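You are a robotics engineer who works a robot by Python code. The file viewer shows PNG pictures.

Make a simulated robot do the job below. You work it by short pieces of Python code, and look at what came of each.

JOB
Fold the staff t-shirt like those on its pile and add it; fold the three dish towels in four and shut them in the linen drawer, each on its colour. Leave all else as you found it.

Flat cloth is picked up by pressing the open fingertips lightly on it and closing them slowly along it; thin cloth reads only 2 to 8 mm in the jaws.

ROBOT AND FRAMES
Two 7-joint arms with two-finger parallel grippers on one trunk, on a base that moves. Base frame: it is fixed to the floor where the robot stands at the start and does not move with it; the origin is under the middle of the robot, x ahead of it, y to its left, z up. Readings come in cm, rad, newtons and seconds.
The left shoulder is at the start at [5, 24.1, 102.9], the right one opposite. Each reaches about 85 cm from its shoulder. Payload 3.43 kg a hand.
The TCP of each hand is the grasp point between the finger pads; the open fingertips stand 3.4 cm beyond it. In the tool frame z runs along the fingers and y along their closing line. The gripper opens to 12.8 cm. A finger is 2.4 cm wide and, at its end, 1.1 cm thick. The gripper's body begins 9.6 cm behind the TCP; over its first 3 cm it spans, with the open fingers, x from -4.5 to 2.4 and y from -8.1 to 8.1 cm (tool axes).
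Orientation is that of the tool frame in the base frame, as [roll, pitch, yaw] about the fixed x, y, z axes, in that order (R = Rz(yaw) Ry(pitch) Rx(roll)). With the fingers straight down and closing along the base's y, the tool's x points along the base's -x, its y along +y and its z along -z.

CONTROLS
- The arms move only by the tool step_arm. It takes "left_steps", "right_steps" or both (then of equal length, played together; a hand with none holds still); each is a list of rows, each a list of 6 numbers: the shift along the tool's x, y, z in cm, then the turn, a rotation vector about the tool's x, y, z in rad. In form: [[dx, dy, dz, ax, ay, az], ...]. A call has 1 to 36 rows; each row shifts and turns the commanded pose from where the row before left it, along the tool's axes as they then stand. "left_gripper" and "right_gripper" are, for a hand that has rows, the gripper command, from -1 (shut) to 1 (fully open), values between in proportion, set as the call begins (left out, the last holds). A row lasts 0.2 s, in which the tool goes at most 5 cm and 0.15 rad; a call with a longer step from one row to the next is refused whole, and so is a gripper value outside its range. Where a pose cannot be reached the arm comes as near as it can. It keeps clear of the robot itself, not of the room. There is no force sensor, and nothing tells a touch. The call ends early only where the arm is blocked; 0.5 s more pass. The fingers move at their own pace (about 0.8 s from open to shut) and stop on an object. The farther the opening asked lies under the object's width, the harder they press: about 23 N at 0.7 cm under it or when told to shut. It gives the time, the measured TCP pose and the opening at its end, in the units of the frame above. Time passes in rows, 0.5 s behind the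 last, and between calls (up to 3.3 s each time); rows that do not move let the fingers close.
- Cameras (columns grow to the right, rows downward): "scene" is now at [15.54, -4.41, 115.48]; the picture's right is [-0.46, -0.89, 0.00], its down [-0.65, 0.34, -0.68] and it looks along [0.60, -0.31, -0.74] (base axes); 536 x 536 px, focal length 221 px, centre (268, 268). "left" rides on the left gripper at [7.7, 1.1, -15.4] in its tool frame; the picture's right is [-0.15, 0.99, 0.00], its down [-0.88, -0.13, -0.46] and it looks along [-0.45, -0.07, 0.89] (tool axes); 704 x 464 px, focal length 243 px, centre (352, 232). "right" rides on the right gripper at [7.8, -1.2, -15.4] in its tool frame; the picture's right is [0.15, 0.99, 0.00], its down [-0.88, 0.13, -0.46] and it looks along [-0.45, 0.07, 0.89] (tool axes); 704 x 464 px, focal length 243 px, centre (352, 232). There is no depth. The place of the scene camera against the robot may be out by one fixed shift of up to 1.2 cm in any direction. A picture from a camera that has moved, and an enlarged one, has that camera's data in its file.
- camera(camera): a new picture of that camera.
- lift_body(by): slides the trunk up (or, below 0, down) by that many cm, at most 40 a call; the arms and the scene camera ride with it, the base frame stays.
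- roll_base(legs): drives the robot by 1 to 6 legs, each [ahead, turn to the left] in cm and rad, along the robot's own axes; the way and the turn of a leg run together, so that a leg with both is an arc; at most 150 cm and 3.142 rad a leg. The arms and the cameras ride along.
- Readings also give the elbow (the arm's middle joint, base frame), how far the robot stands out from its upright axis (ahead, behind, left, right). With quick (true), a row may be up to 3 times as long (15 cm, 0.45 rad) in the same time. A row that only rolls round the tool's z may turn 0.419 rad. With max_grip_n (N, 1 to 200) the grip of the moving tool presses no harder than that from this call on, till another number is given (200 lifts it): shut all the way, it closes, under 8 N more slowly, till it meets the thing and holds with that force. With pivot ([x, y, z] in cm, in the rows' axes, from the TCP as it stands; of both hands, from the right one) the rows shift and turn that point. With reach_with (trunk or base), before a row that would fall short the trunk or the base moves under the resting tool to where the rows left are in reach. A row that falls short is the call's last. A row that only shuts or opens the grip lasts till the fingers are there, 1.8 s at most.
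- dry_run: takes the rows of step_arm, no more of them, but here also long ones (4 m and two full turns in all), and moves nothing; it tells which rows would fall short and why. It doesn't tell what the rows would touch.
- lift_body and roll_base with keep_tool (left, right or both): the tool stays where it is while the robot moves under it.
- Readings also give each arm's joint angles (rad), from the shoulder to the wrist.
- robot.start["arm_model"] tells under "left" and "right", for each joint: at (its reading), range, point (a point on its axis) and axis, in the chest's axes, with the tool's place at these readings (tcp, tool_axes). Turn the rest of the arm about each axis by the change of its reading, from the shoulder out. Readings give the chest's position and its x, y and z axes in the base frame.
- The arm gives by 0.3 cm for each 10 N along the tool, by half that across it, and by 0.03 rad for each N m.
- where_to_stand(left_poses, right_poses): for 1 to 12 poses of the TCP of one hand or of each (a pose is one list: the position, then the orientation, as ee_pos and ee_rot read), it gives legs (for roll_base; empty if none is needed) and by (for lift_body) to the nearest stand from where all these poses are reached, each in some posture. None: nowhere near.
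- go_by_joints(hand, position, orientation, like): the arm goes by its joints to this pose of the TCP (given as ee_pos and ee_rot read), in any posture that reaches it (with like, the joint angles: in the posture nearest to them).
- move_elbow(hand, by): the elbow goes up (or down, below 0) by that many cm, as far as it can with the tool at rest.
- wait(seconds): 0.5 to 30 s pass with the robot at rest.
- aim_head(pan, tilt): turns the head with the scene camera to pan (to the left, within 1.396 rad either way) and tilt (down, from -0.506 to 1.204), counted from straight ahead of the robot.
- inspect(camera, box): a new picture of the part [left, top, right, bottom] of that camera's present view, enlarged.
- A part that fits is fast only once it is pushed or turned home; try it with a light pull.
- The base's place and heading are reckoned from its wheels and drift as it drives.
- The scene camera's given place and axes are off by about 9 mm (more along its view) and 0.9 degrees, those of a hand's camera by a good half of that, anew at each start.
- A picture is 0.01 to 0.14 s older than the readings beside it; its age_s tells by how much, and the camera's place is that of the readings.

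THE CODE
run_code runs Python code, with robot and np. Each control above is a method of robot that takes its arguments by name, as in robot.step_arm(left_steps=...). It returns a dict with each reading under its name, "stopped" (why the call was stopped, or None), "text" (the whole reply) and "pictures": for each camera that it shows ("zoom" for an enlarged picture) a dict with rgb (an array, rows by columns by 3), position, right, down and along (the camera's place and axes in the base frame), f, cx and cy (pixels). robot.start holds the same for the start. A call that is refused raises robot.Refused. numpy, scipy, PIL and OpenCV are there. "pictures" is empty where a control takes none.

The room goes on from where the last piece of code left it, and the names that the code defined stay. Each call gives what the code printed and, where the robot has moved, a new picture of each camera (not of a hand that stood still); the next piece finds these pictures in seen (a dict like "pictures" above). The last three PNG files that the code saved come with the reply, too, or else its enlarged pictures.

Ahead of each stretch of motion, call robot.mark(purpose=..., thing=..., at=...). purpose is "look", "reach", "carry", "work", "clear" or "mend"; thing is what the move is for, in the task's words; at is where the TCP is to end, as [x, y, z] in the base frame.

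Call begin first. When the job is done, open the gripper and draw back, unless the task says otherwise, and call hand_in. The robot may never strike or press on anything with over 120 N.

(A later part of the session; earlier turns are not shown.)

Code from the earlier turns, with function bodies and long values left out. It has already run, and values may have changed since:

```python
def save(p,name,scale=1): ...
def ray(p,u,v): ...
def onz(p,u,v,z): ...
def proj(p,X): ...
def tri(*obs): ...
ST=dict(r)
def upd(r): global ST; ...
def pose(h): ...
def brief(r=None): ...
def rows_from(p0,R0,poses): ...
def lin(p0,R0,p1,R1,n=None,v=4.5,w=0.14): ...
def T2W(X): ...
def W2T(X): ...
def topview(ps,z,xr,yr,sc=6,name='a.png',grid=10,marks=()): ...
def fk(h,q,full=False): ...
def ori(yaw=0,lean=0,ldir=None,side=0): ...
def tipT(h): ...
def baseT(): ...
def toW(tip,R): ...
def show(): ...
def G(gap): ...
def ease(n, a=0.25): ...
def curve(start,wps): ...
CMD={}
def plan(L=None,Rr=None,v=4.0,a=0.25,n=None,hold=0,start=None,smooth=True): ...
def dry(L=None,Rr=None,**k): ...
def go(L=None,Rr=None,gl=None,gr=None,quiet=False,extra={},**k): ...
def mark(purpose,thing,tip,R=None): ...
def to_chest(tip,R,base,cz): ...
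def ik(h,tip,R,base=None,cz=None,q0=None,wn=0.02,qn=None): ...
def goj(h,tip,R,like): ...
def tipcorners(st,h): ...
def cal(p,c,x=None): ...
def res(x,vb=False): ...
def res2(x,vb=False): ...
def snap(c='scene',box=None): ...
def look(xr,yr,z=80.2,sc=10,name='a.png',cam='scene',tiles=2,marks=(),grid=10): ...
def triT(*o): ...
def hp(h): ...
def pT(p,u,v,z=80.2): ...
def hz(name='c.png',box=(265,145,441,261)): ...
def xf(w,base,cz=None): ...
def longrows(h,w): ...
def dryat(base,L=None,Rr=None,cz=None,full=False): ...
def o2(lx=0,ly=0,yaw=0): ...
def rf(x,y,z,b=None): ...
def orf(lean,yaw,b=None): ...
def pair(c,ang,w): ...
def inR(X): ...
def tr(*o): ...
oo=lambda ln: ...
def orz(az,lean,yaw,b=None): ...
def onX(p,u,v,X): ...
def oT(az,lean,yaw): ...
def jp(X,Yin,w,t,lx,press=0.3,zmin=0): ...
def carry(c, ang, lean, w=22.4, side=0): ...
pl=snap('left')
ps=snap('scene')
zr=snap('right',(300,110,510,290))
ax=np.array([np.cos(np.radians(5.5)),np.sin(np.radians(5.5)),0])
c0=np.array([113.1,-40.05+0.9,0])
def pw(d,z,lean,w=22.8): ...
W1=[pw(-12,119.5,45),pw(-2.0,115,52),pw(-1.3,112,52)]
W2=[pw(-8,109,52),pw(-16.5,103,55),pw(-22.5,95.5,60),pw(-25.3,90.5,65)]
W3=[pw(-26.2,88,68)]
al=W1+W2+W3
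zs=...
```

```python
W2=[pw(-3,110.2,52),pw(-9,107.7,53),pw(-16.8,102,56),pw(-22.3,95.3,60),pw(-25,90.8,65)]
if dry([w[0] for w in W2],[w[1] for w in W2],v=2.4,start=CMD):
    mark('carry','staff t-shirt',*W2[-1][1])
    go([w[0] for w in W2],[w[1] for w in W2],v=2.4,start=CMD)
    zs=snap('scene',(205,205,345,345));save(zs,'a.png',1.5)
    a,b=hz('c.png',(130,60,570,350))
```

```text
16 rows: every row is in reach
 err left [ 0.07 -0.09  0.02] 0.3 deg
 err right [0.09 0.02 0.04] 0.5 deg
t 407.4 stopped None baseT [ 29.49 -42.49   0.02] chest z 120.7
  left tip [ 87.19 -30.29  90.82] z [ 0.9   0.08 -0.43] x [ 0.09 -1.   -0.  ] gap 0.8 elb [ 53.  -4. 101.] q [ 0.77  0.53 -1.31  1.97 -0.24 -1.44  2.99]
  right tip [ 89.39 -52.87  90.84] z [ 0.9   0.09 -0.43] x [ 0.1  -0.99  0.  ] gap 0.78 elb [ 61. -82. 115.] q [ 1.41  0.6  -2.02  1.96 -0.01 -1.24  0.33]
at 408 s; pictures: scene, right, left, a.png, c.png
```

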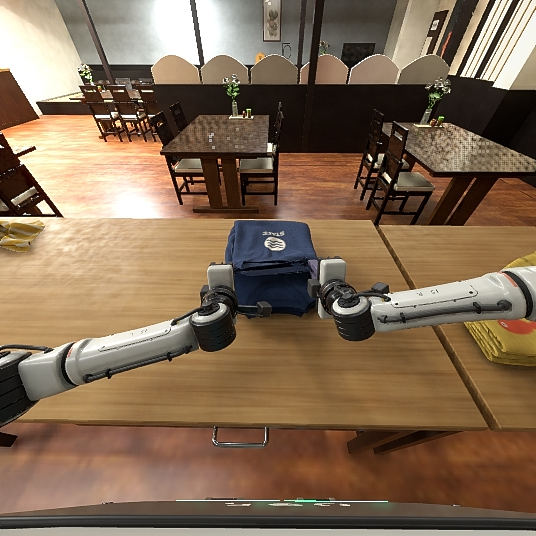

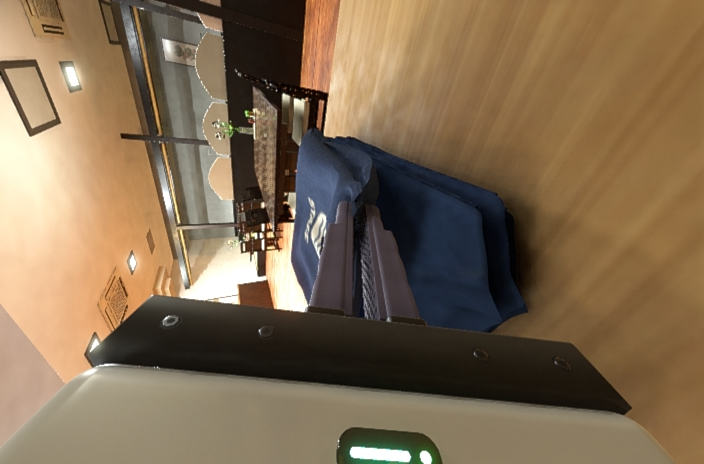

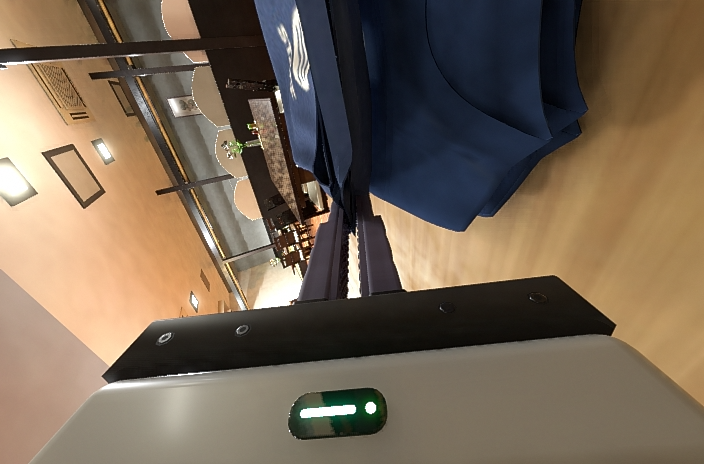

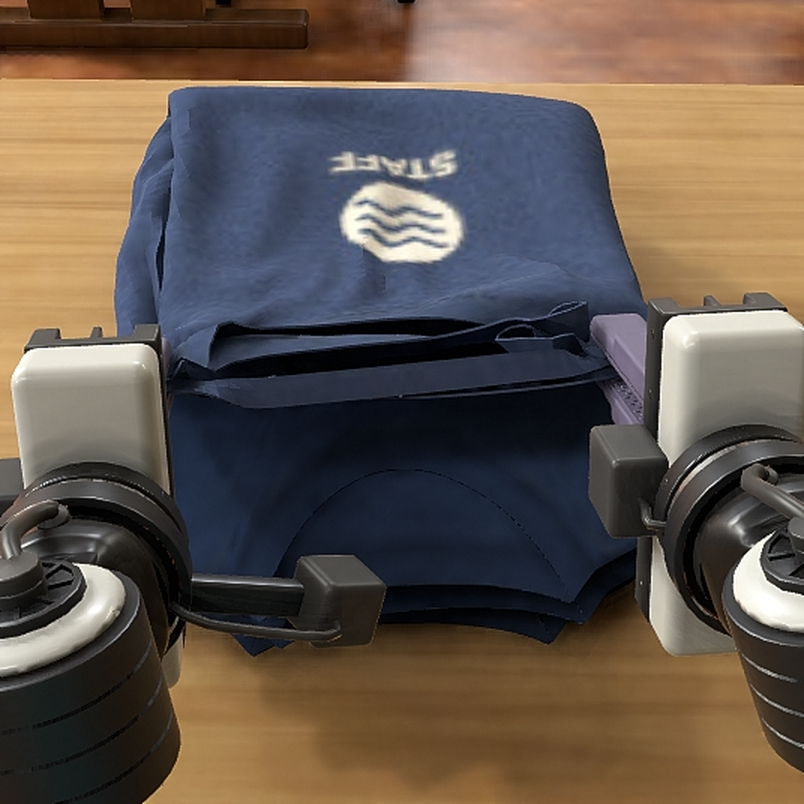

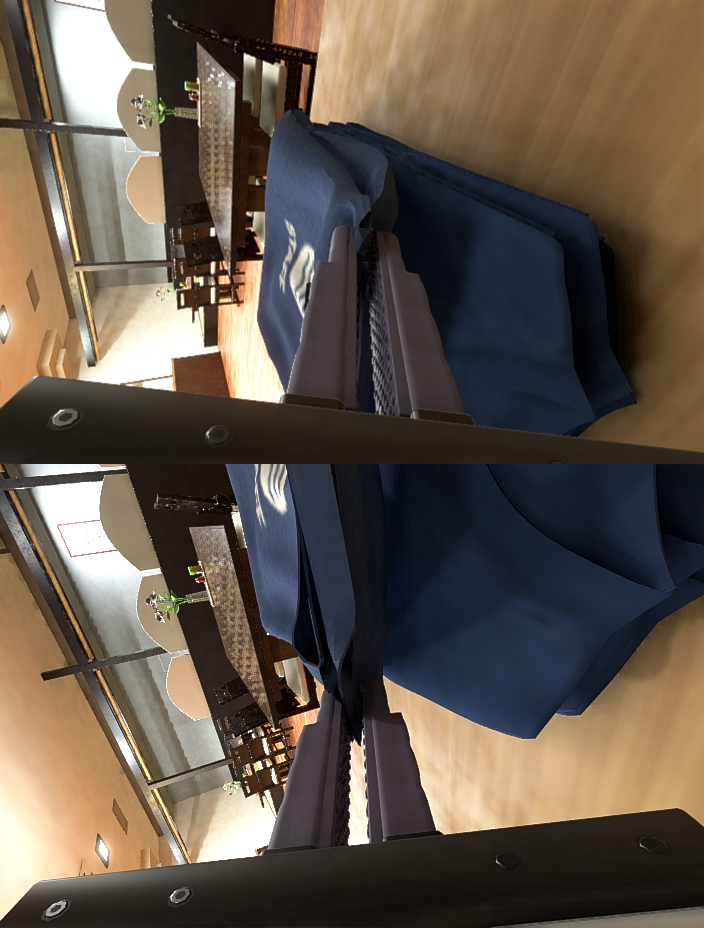

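```python
print(triT((zs,590/1.5,112/1.5),(a,295,110)), triT((zs,175/1.5,90/1.5),(a,262,335)))
print('logo',triT((zs,402/1.5,222/1.5),(a,306,290)))
for z_ in (88,89,90): print(pT(zs,375/1.5,88/1.5,z_),pT(zs,402/1.5,222/1.5,z_))
```

```text
(array([114.21, -54.27,  87.6 ]), [0.41, 0.41]) (array([111.03, -28.08,  90.17]), [0.95, 0.95])
logo (array([100.31, -42.34,  89.34]), [0.41, 0.41])
[116.6  -40.65  88.  ] [102.61 -42.51  88.  ]
[115.05 -40.67  89.  ] [101.36 -42.49  89.  ]
[113.49 -40.7   90.  ] [100.11 -42.48  90.  ]
at 408 s; pictures: none, as the robot has not moved
```

```python
W3=[pw(-26.5,88.3,68)]
W4=[pw(-30,88.9,68),pw(-35,90.5,66)]
print(dry([w[0] for w in W3+W4],[w[1] for w in W3+W4],v=2,start=CMD))
mark('carry','staff t-shirt',*W3[-1][1])
go([w[0] for w in W3],[w[1] for w in W3],v=1.3,start=CMD,quiet=True)
mark('clear','staff t-shirt',*W4[-1][1])
w=pw(-26.6,88.7,68)
go([w[0]],[w[1]],gl=2.2,gr=2.2,n=1,hold=1,start=CMD,quiet=True)
go([w[0] for w in W4],[w[1] for w in W4],v=2,start=CMD)
zs=snap('scene',(205,205,345,345));save(zs,'a.png',1.5)
a,b=hz('c.png',(130,60,570,350))
```

```text
7 rows: every row is in reach
True
 err left [-0.09 -0.02 -0.11] 0.5 deg
 err right [-0.   -0.12  0.18] 0.3 deg
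t 411.9 stopped None baseT [ 29.49 -42.49   0.02] chest z 120.67
  left tip [ 77.08 -31.18  90.39] z [ 0.91  0.09 -0.4 ] x [ 0.09 -1.    0.  ] gap 2.19 elb [42. -6. 93.] q [ 0.27  0.45 -1.09  2.22 -0.63 -1.5   2.75]
  right tip [ 79.35 -53.97  90.68] z [ 0.91  0.09 -0.41] x [ 0.1 -1.   0. ] gap 2.18 elb [ 59. -84. 113.] q [ 1.3   0.66 -2.09  2.26 -0.19 -1.55  0.37]
at 412 s; pictures: scene, right, left, a.png, c.png
```

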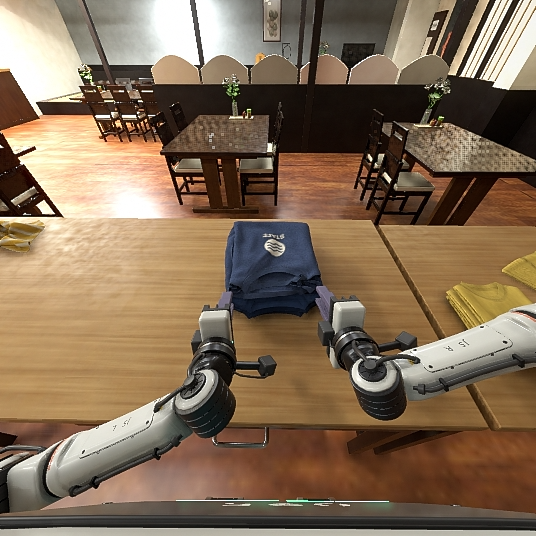

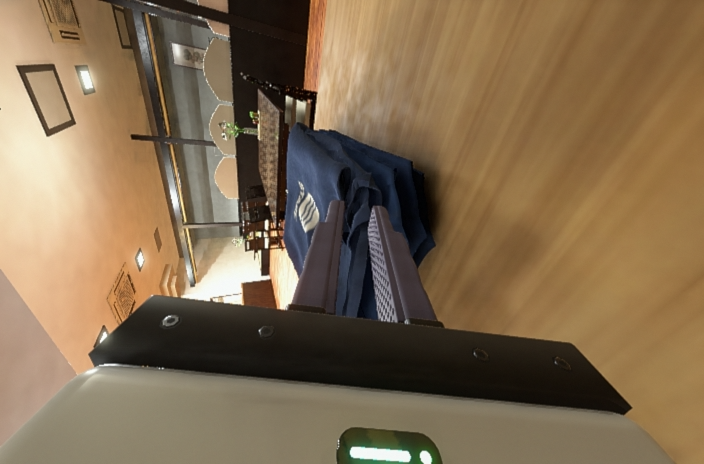

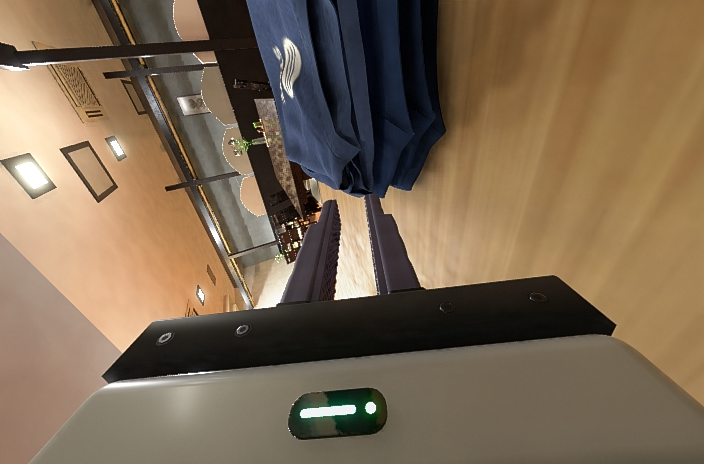

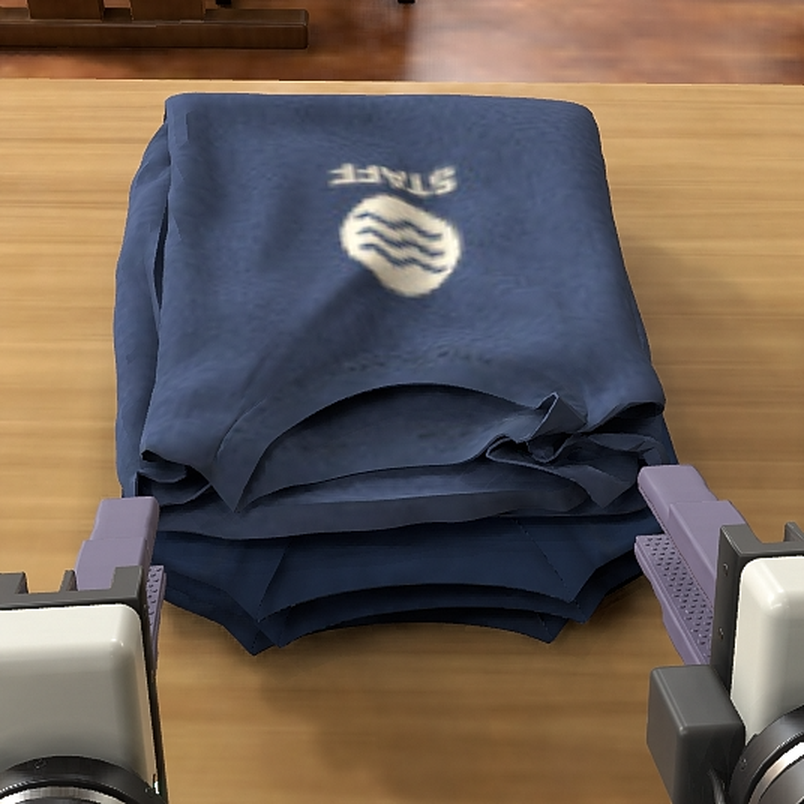

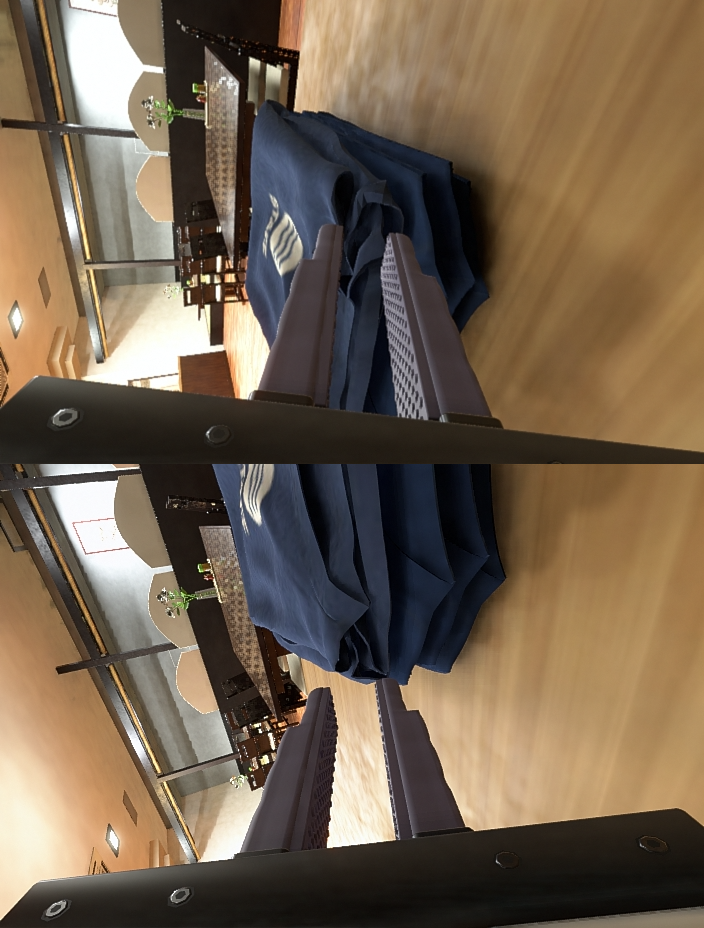

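```python
zl=snap('left',(240,0,470,220));save(zl,'b.png',1.3)
zr=snap('right',(270,110,450,330));save(zr,'c.png',1.3)
print('collar L',triT((zs,234/1.5,512/1.5),(b,368,603-464)))
print('sh L',triT((zs,141/1.5,453/1.5),(b,338,665-464)))
print('sh R',triT((zs,663/1.5,403/1.5),(a,348,173)))
print('fold R',triT((zs,590/1.5,112/1.5),(a,268,102)))
print('pile collar L',triT((zs,259/1.5,618/1.5),(b,452,583-464)))
look((70,122),(-68,-18),z=88.5,sc=14,grid=5);
```

```text
collar L (array([ 81.36, -34.73,  87.61]), [0.13, 0.13])
sh L (array([ 83.64, -30.42,  89.1 ]), [0.07, 0.07])
sh R (array([ 87.41, -55.08,  88.76]), [0.38, 0.38])
fold R (array([113.4 , -54.19,  88.29]), [0.25, 0.25])
pile collar L (array([ 77.48, -35.92,  84.72]), [0.27, 0.27])
at 412 s; pictures: b.png, c.png, a.png
```

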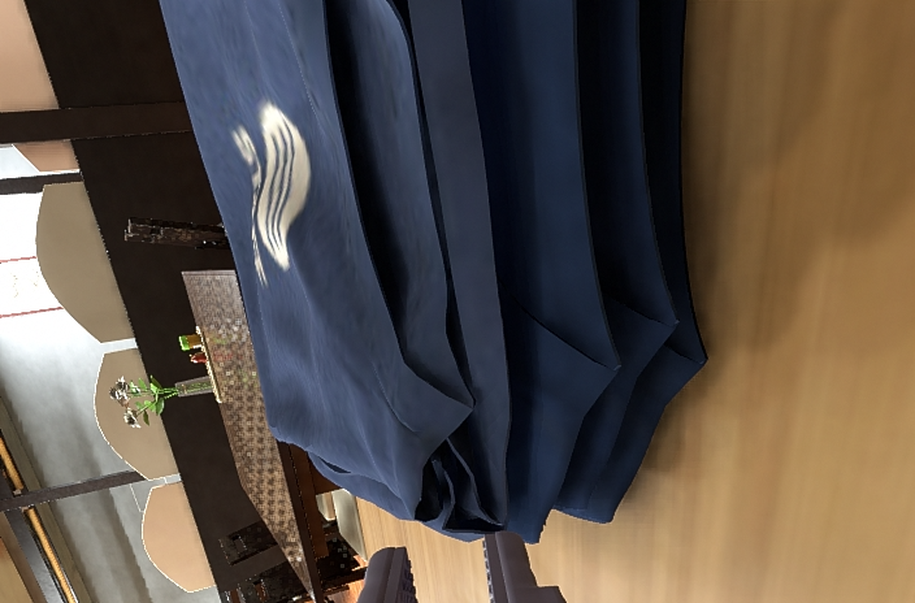

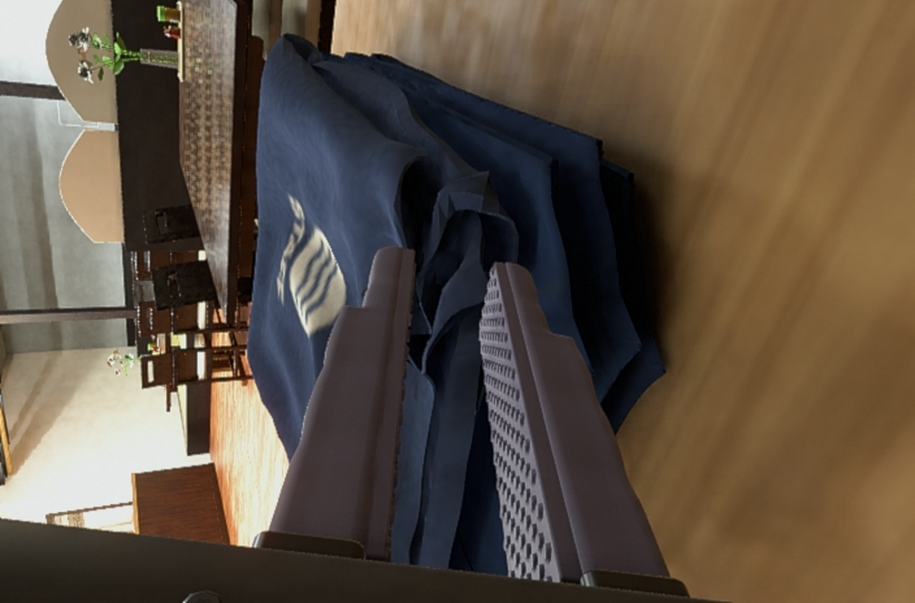

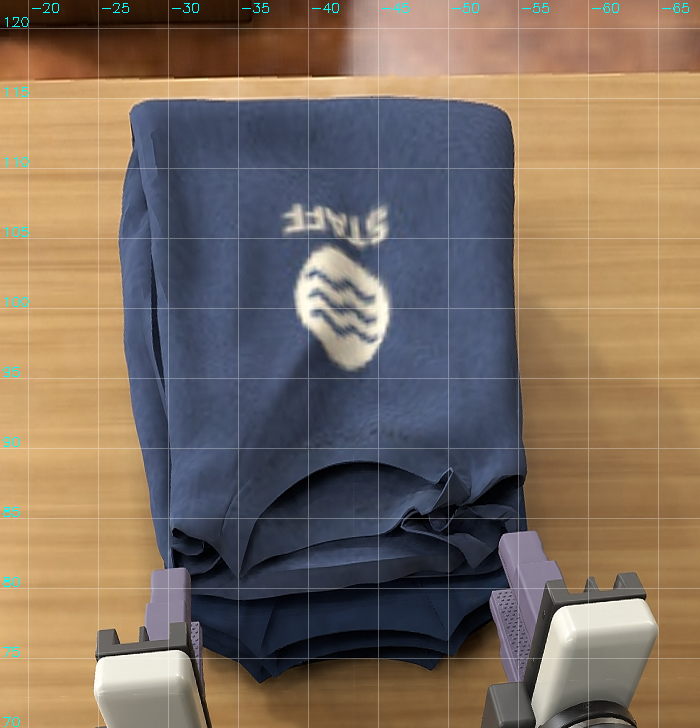

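```python
oC=oT(5.5,35,90)
mark('mend','staff t-shirt collar',[84.3,-50,94],oC)
go(None,[([80.5,-52,94],oT(5.5,52,90)),([84,-50,94.3],oC)],gr=4,v=3,start=CMD)
zr=snap('right',(280,110,480,290));save(zr,'b.png',1.2)
zl=snap('left',(250,0,450,130));save(zl,'c.png',1.0)
zs=snap('scene',(255,250,335,330));save(zs,'a.png',1.3)
```

```text
 err right [0.17 0.06 0.23] 0.1 deg
t 413.7 stopped None baseT [ 29.49 -42.49   0.02] chest z 120.7
  left tip [ 77.08 -31.17  90.4 ] z [ 0.91  0.09 -0.41] x [ 0.09 -1.    0.  ] gap 2.19 elb [42. -6. 93.] q [ 0.28  0.45 -1.09  2.22 -0.62 -1.5   2.74]
  right tip [ 84.17 -49.94  94.53] z [ 0.57  0.05 -0.82] x [ 0.09 -1.    0.  ] gap 4.0 elb [ 63. -81. 121.] q [ 1.59  0.55 -1.73  1.95  0.92 -1.32 -0.11]
at 414 s; pictures: scene, right, b.png, c.png, a.png
```

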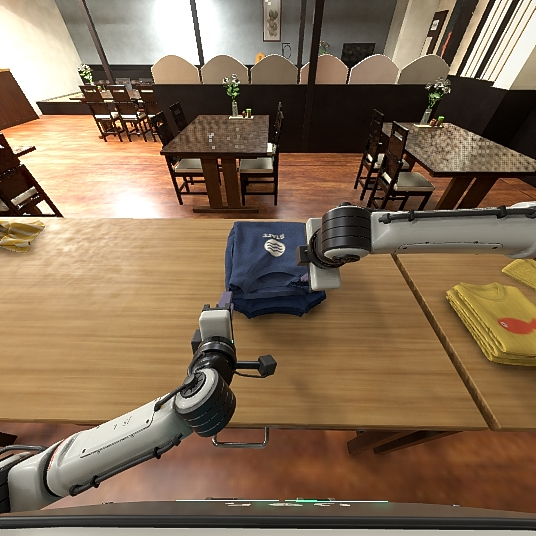

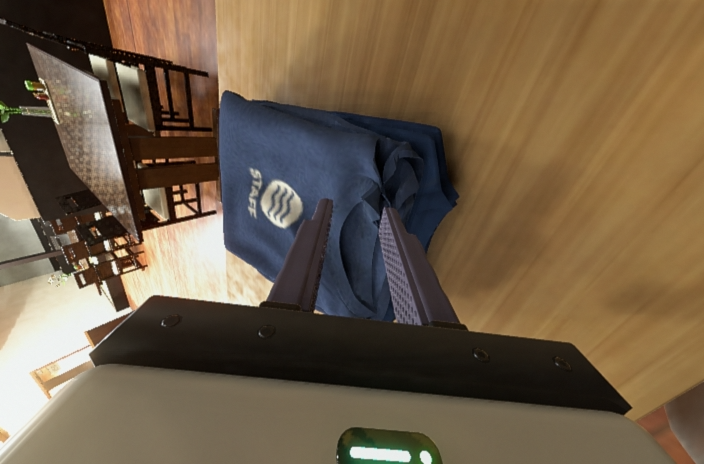

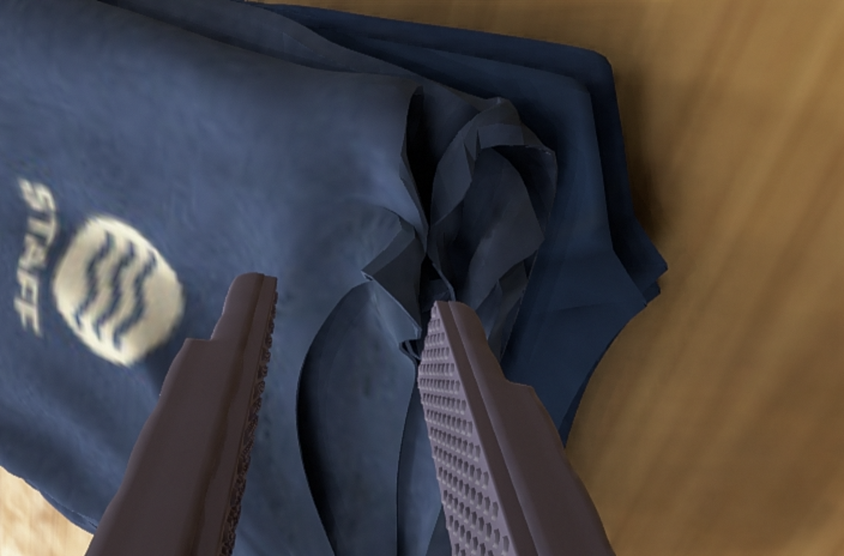

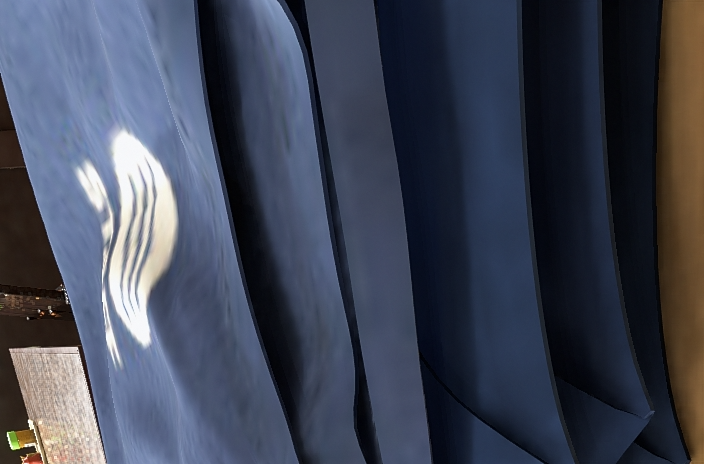

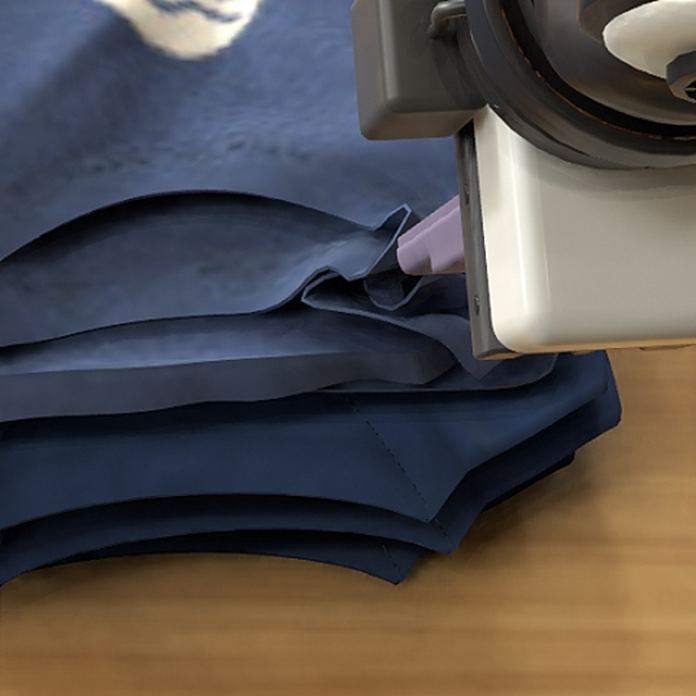

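```python
print('tip',triT((zs,407/1.3,205/1.3),(zr,363/1.2,273/1.2)))
print('base',triT((zs,352/1.3,278/1.3),(zr,420/1.2,333/1.2)))
print('hemflap',triT((zs,303/1.3,298/1.3),(zr,402/1.2,346/1.2)))
```

```text
tip (array([ 85.99, -49.7 ,  91.23]), [0.0, 0.0])
base (array([ 84.22, -48.05,  89.76]), [0.02, 0.02])
hemflap (array([ 85.23, -46.59,  87.95]), [0.23, 0.23])
at 414 s; pictures: none, as the robot has not moved
```

```python
oC=oT(5.5,22,90)
mark('mend','staff t-shirt collar',[85.7,-49.6,89.7],oC)
go(None,[([85.7,-49.6,89.6],oC)],v=2,start=CMD,quiet=True)
go(None,[([85.7,-49.6,89.6],oC)],gr=0,n=1,hold=4,start=CMD,quiet=True)
print(ST['right_finger_gap'],tipT('right')[0])
go(None,[([84,-50,90.2],oT(5.5,38,90)),([81.6,-50.4,88.6],oT(5.5,58,90))],v=1.8,start=CMD)
zs=snap('scene',(205,205,345,345));save(zs,'a.png',1.5)
```

```text
0.21 [ 85.61 -49.64  89.59]
 err right [0.05 0.12 0.  ] 0.3 deg
t 419.8 stopped None baseT [ 29.49 -42.49   0.02] chest z 120.7
  left tip [ 77.08 -31.16  90.4 ] z [ 0.91  0.09 -0.41] x [ 0.09 -1.    0.  ] gap 2.19 elb [42. -6. 93.] q [ 0.28  0.45 -1.09  2.22 -0.62 -1.5   2.74]
  right tip [ 81.65 -50.28  88.6 ] z [ 0.84  0.09 -0.53] x [ 0.1  -0.99 -0.  ] gap 0.19 elb [ 62. -81. 113.] q [ 1.34  0.55 -1.99  2.13  0.07 -1.45  0.31]
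at 420 s; pictures: scene, right, a.png
```

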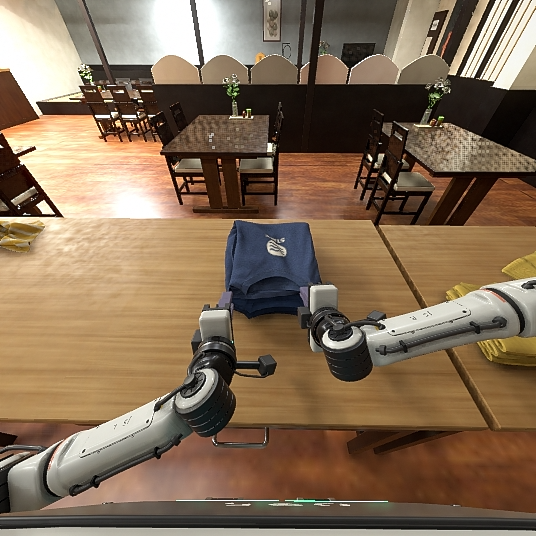

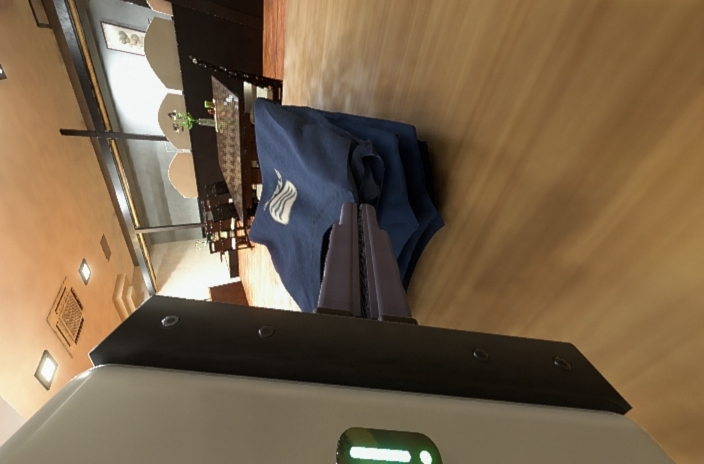

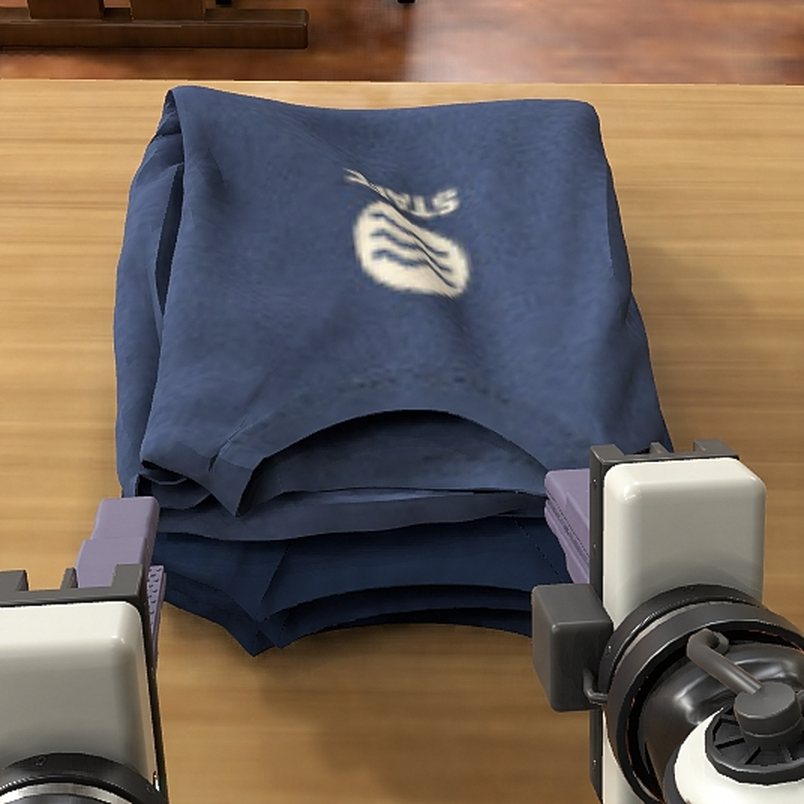

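```python
mark('clear','staff t-shirt',[66,-58,95],oT(0,30,45))
go(None,[([82,-50.2,88.5],oT(5.5,58,90))],gr=2.4,n=1,hold=1,start=CMD,quiet=True)
Lw=[([74,-30,92],oT(3,58,85)),([68,-22,96],oT(0,25,50))]
Rw=[([77.5,-50.6,90.3],oT(5.5,56,90)),([68,-62,96],oT(0,25,50))]
if dry(Lw,Rw,v=3.5,start=CMD): go(Lw,Rw,v=3.5,start=CMD)
look((70,122),(-68,-18),z=88.5,sc=14,grid=5);
zs=snap('scene',(205,205,345,345));save(zs,'b.png',1.5)
```

```text
12 rows: left hand would fall short: row 5, 6, 7, 8, 9, 10, 11 (row 5: joint 4 at its end (1 is at the shoulder); short by 1.1 cm and 0.07 rad; another posture of the arm reaches the last pose; with reach_with the robot looks for a place from which the rows are in reach)
right hand would fall short: row 8, 9 (row 8: joint 4 at its end (1 is at the shoulder); short by 0.9 cm and 0.035 rad; the last pose is in reach with the trunk moved by -5.0 cm; with reach_with the robot looks for a place from which the rows are in reach)
at 421 s; pictures: scene, right, a.png, b.png
```

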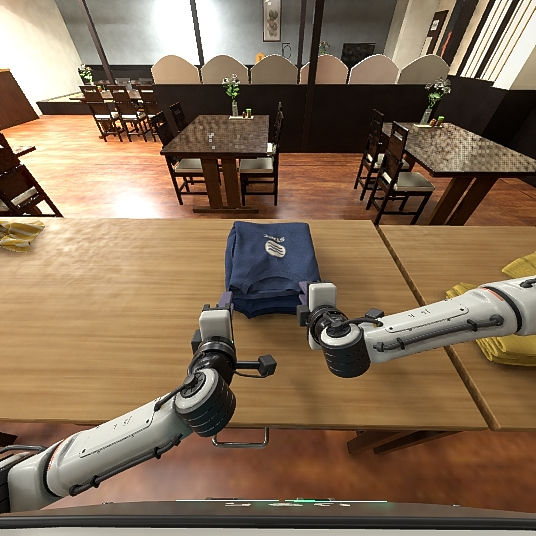

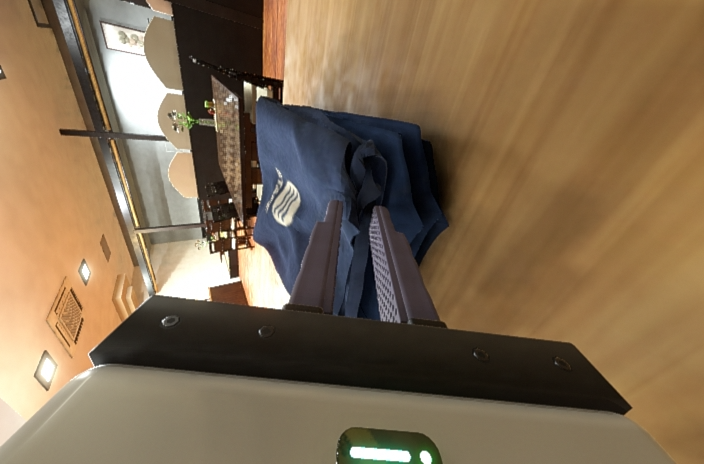

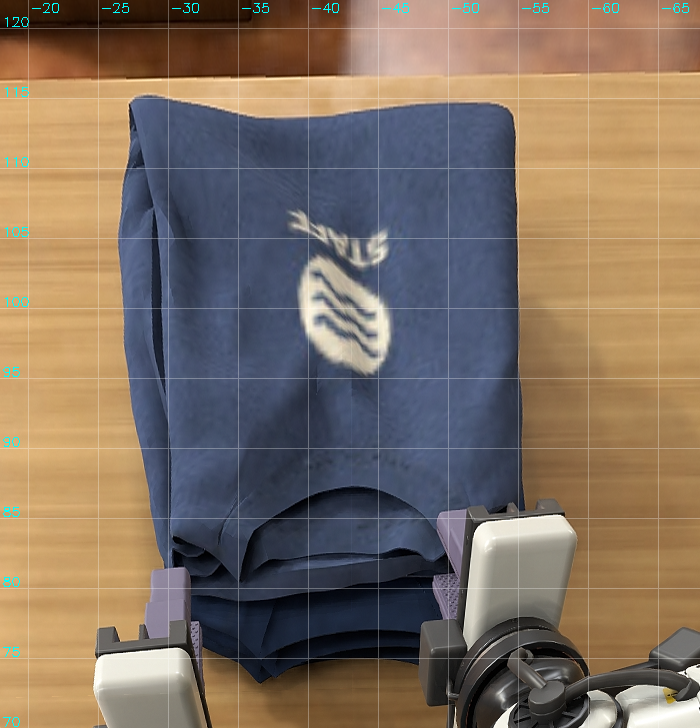

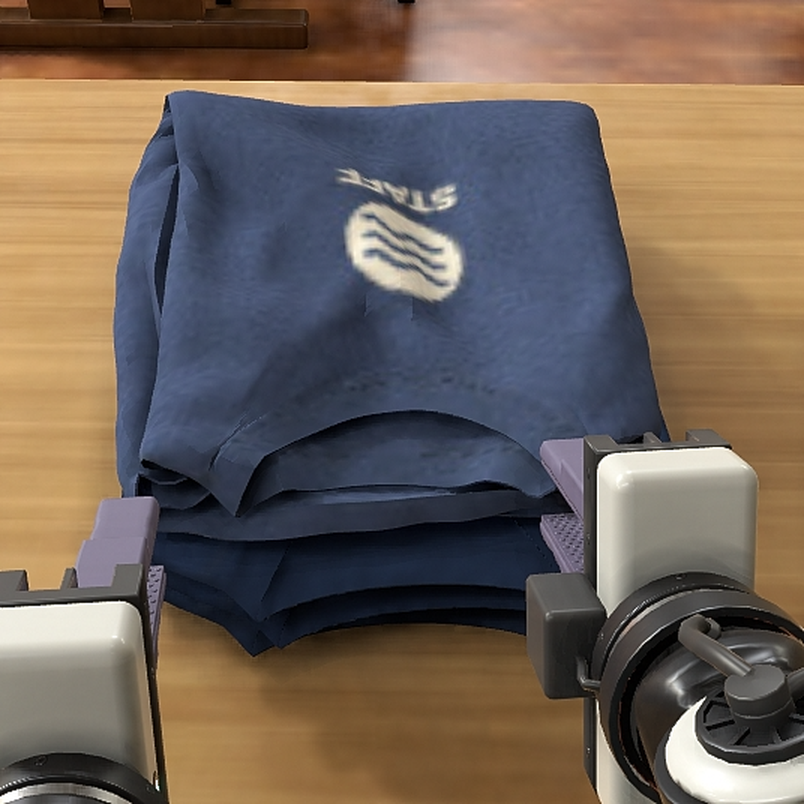

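```python
mark('clear','staff t-shirt',[52,-50.5,88.5],oT(5.5,58,90))
upd(robot.roll_base(legs=[[-30,0]]));show()
zs=snap('scene',(215,170,335,290));save(zs,'b.png',1.5)
```

```text
t 423.3 stopped None baseT [ -1.04 -43.62   0.03] chest z 120.69
  left tip [ 46.62 -31.47  90.52] z [ 0.91  0.09 -0.41] x [ 0.1 -1.   0. ] gap 2.19 elb [12. -7. 93.] q [ 0.28  0.45 -1.09  2.22 -0.62 -1.5   2.74]
  right tip [ 51.83 -50.68  88.59] z [ 0.84  0.09 -0.53] x [ 0.11 -0.99 -0.  ] gap 2.39 elb [ 32. -81. 113.] q [ 1.34  0.54 -1.98  2.11  0.07 -1.43  0.31]
at 423 s; pictures: scene, right, left, b.png
```

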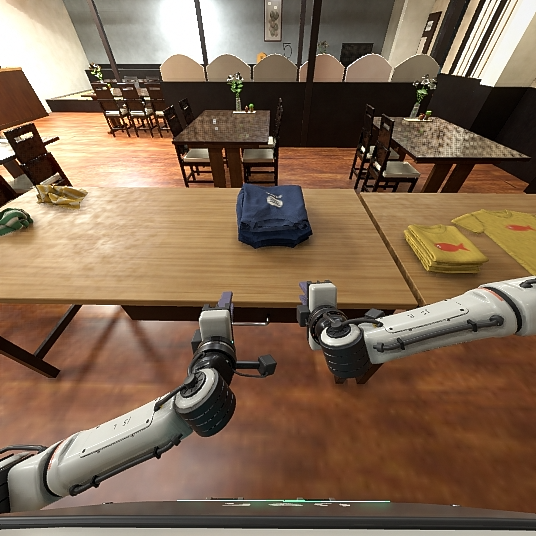

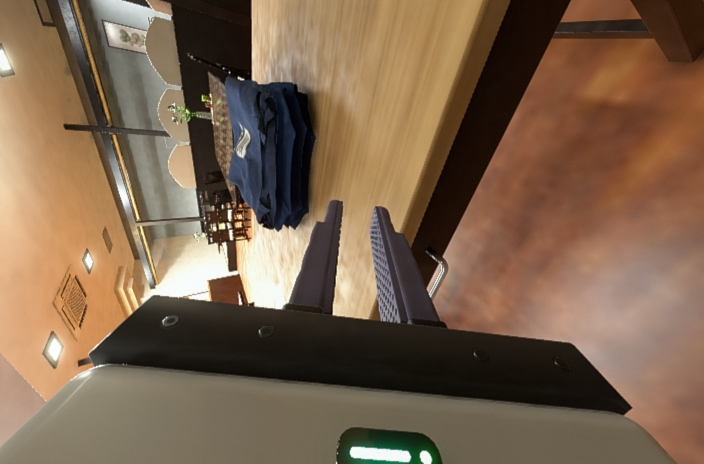

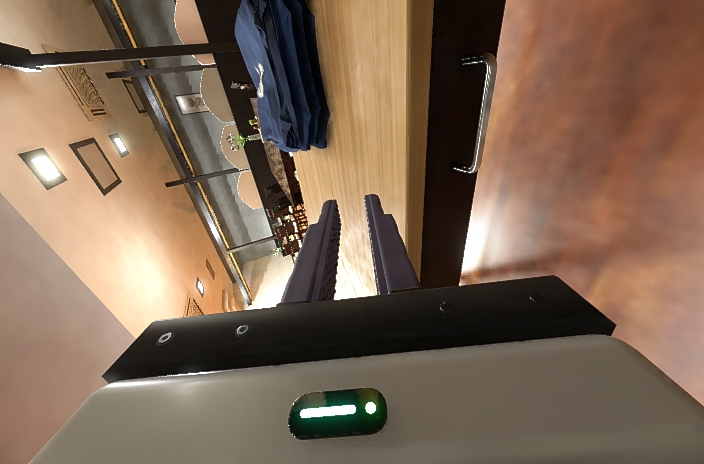

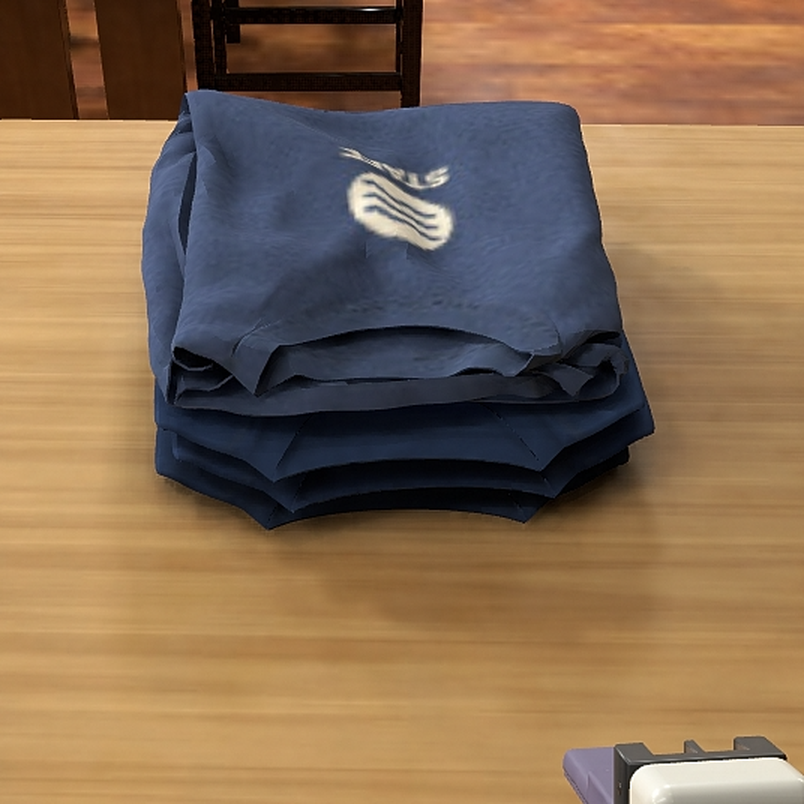

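```python
zl=snap('left',(410,40,540,190));save(zl,'a.png',1.2)
zr=snap('right',(400,230,480,310));save(zr,'b.png',1.0)
zs=snap('scene',(205,295,285,345));save(zs,'c.png',1.0)
pl=snap('left');pr=snap('right');ps=snap('scene')
print(triT((pl,493,58),(pr,444,265),(ps,269,322)))
```

```text
(array([ 51.76, -40.91,  71.83]), [0.59, 0.21, 0.78])
at 423 s; pictures: a.png, b.png, c.png
```

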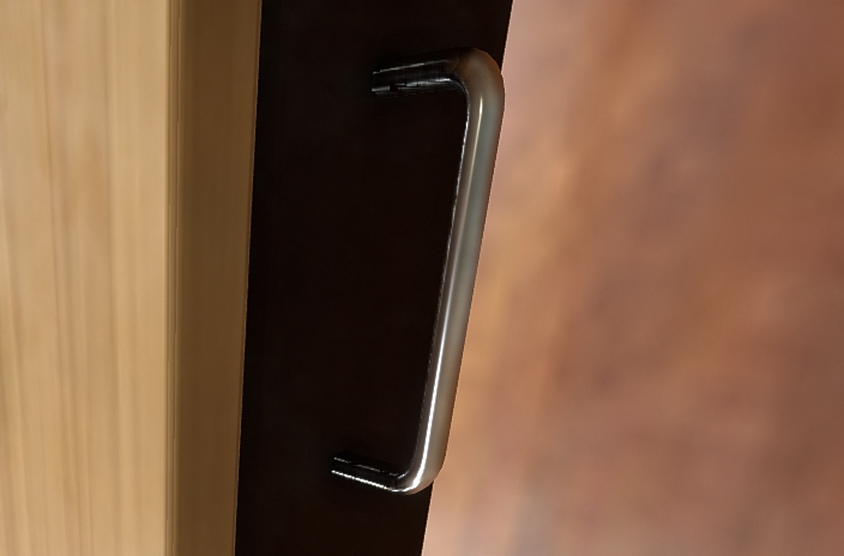

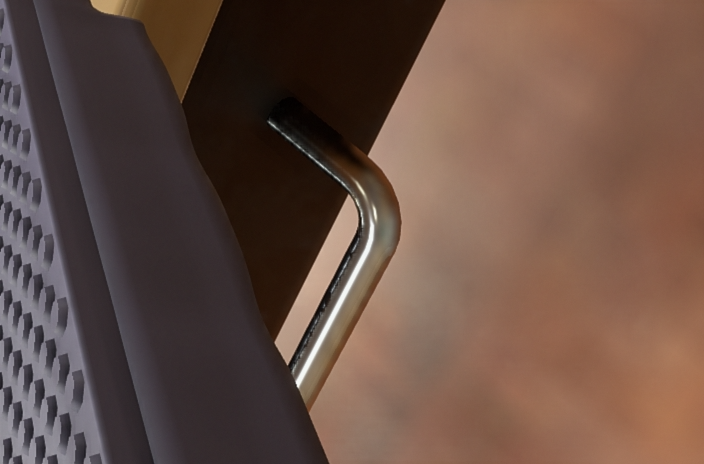

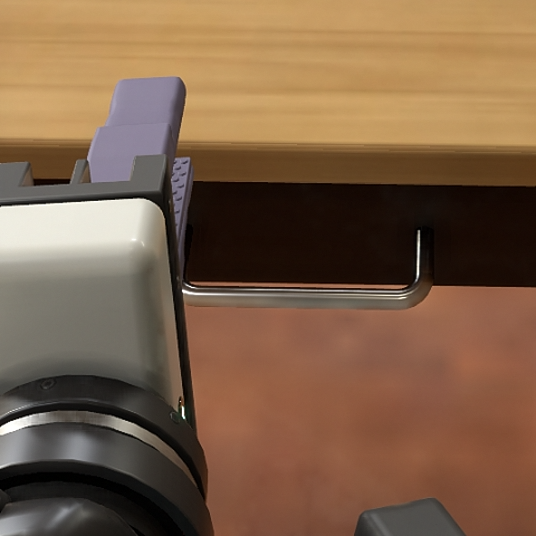

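```python
print('right post',triT((zl,375/1.2,83/1.2),(zr,282,112),(zs,425,230)))
print('right corner',triT((zl,482/1.2,70/1.2),(zr,378,205),(zs,420,293)))
print('left post',triT((zl,335/1.2,467/1.2),(zs,183,229)))
print('left corner',triT((zl,415/1.2,478/1.2),(zs,185,293)))
print('table edge',[pT(ps,u,v,80).round(1) for u,v in [(10,298),(270,303),(410,305)]])
```

```text
right post (array([ 55.26, -40.83,  71.62]), [0.41, 0.28, 0.37])
right corner (array([ 51.68, -40.71,  71.66]), [0.32, 0.12, 0.36])
left post (array([ 53.8 , -29.4 ,  73.34]), [0.22, 0.22])
left corner (array([ 49.87, -30.15,  74.05]), [0.26, 0.26])
table edge [array([53.1, 37.9, 80. ]), array([ 53.9, -41.7,  80. ]), array([ 54.6, -83.2,  80. ])]
at 423 s; pictures: none, as the robot has not moved
```

```python
oH=oT(0.7,25,90)
Lw=[([48,-33,85],oT(2,45,90)),([48.7,-35.2,76.8],oH)]
Rw=[([50,-58,93],oT(3,35,90)),([40,-72,98],oT(0,0,80))]
pull=[([51.6,-35.2,70.4],oH),([35,-35.4,70.3],oT(0.7,15,90)),([22,-35.6,70.2],oT(0.7,0,90))]
print(dryat(tuple(baseT()*[1,1,180/np.pi]),Lw+pull))
if dry(Lw,Rw,v=3.5):
    mark('reach','linen drawer handle',*Lw[-1])
    go(Lw,Rw,gl=2.9,v=3.5)
    zl=snap('left',(270,110,440,250));save(zl,'a.png',1.2)
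```

```text
every row is in reach
11 rows: every row is in reach
 err left [-0.   -0.19 -0.04] 0.2 deg
 err right [-0.1  0.2  0. ] 0.4 deg
t 425.9 stopped None baseT [ -1.23 -43.41   0.02] chest z 120.6
  left tip [ 48.7  -35.39  76.76] z [ 0.42  0.01 -0.91] x [ 0.01 -1.   -0.  ] gap 2.91 elb [ 17. -14.  93.] q [ 0.44  0.19 -0.81  1.73  0.14 -1.59  2.37]
  right tip [ 39.9 -71.8  98. ] z [ 0.01  0.   -1.  ] x [-0.17 -0.99 -0.  ] gap 2.39 elb [ 20. -94. 124.] q [ 1.82  1.14 -1.72  2.03  1.7  -1.59 -0.49]
at 426 s; pictures: scene, right, left, a.png
```

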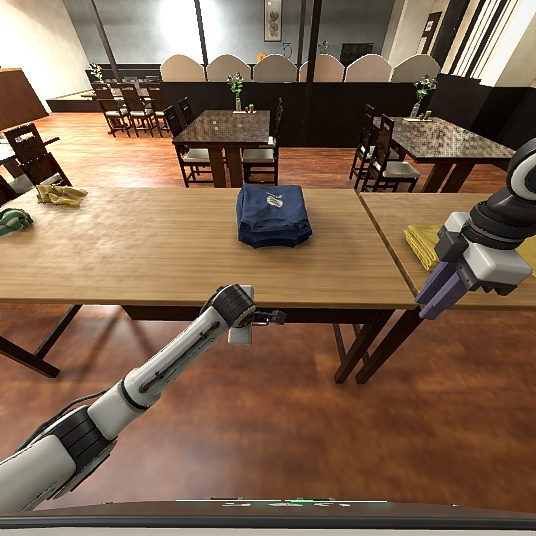

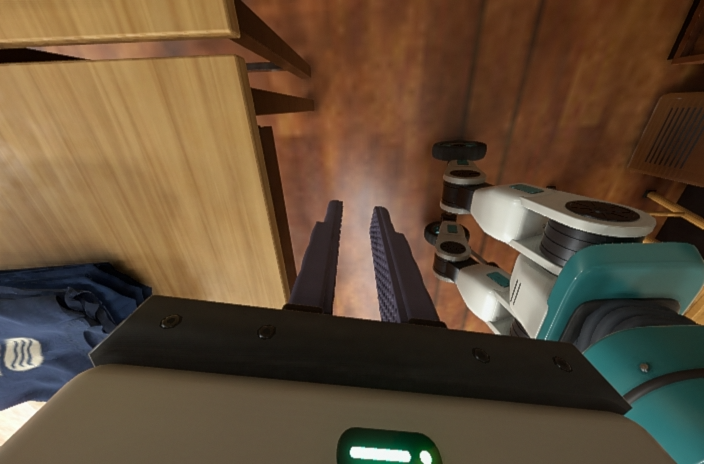

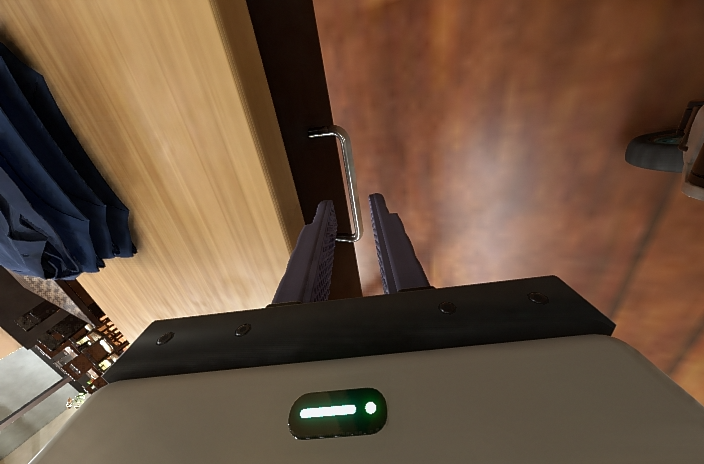

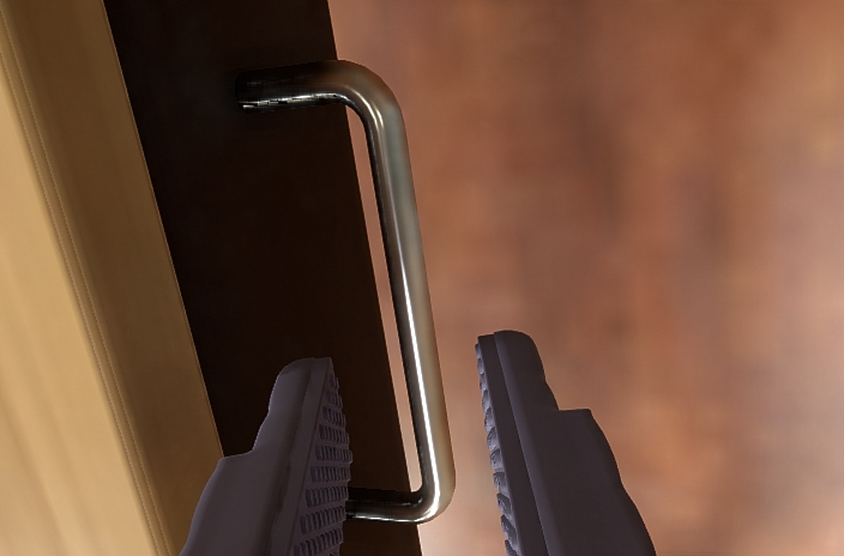

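```python
pr=snap('right')
print('r corner',triT((zl,372/1.2,92/1.2),(zr,378,205),(zs,420,293)),'r post',triT((zl,240/1.2,90/1.2),(zr,282,112),(zs,425,230)))
for z_ in (71.2,71.7,72.2): print(pT(zl,388/1.2,150/1.2,z_),pT(zl,432/1.2,470/1.2,z_),pT(zl,425/1.2,505/1.2,z_))
print('behind',[pT(pr,u,v,0).round(0) for u,v in [(630,166),(660,95),(648,195),(670,62),(645,240)]])
```

```text
r corner (array([ 51.62, -40.71,  71.79]), [0.41, 0.14, 0.37]) r post (array([ 55.14, -40.94,  71.77]), [0.29, 0.25, 0.27])
[ 51.69 -38.88  71.2 ] [ 51.75 -29.98  71.2 ] [ 52.14 -28.78  71.2 ]
[ 51.43 -38.96  71.7 ] [ 51.49 -30.26  71.7 ] [ 51.88 -29.08  71.7 ]
[ 51.17 -39.04  72.2 ] [ 51.23 -30.54  72.2 ] [ 51.61 -29.39  72.2 ]
behind [array([-88., -53.,   0.]), array([-86., -82.,  -0.]), array([-104.,  -39.,   -0.]), array([-84., -93.,   0.]), array([-115.,  -13.,    0.])]
at 426 s; pictures: none, as the robot has not moved
```

```python
BAR=np.array([51.45,-34.9,71.7]);DA=np.radians(0.7)
def hb(d,lean):
    R_=oT(0.7,lean,90);return (BAR-d*np.array([np.cos(DA),np.sin(DA),0])+1.5*R_.apply([0,0,1]),R_)
mark('reach','linen drawer handle',*hb(0,25))
go([hb(0,25)],None,v=2,start=CMD,quiet=True)
go([hb(0,25)],None,gl=0,n=1,hold=3,start=CMD,quiet=True)
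print(ST['left_finger_gap'],tipT('left')[0],CMD['left'][0])
mark('work','linen drawer',*hb(20,10))
go([hb(20,10)],None,v=2.2,start=CMD)
```

```text
1.01 [ 51.84 -34.85  70.02] [ 52.08 -34.89  70.34]
 err left [ 0.31 -0.04 -0.13] 0.7 deg
t 431.2 stopped None baseT [ -1.23 -43.41   0.02] chest z 120.64
  left tip [ 32.02 -35.18  70.1 ] z [ 0.18  0.01 -0.98] x [ 0.02 -1.   -0.  ] gap 1.01 elb [  9. -12.  91.] q [ 0.15  0.27 -0.87  1.95  0.15 -1.72  2.48]
  right tip [ 39.85 -71.79  98.03] z [ 0. -0. -1.] x [-0.17 -0.99 -0.  ] gap 2.39 elb [ 20. -94. 124.] q [ 1.82  1.14 -1.72  2.02  1.7  -1.59 -0.49]
at 431 s; pictures: scene, left
```

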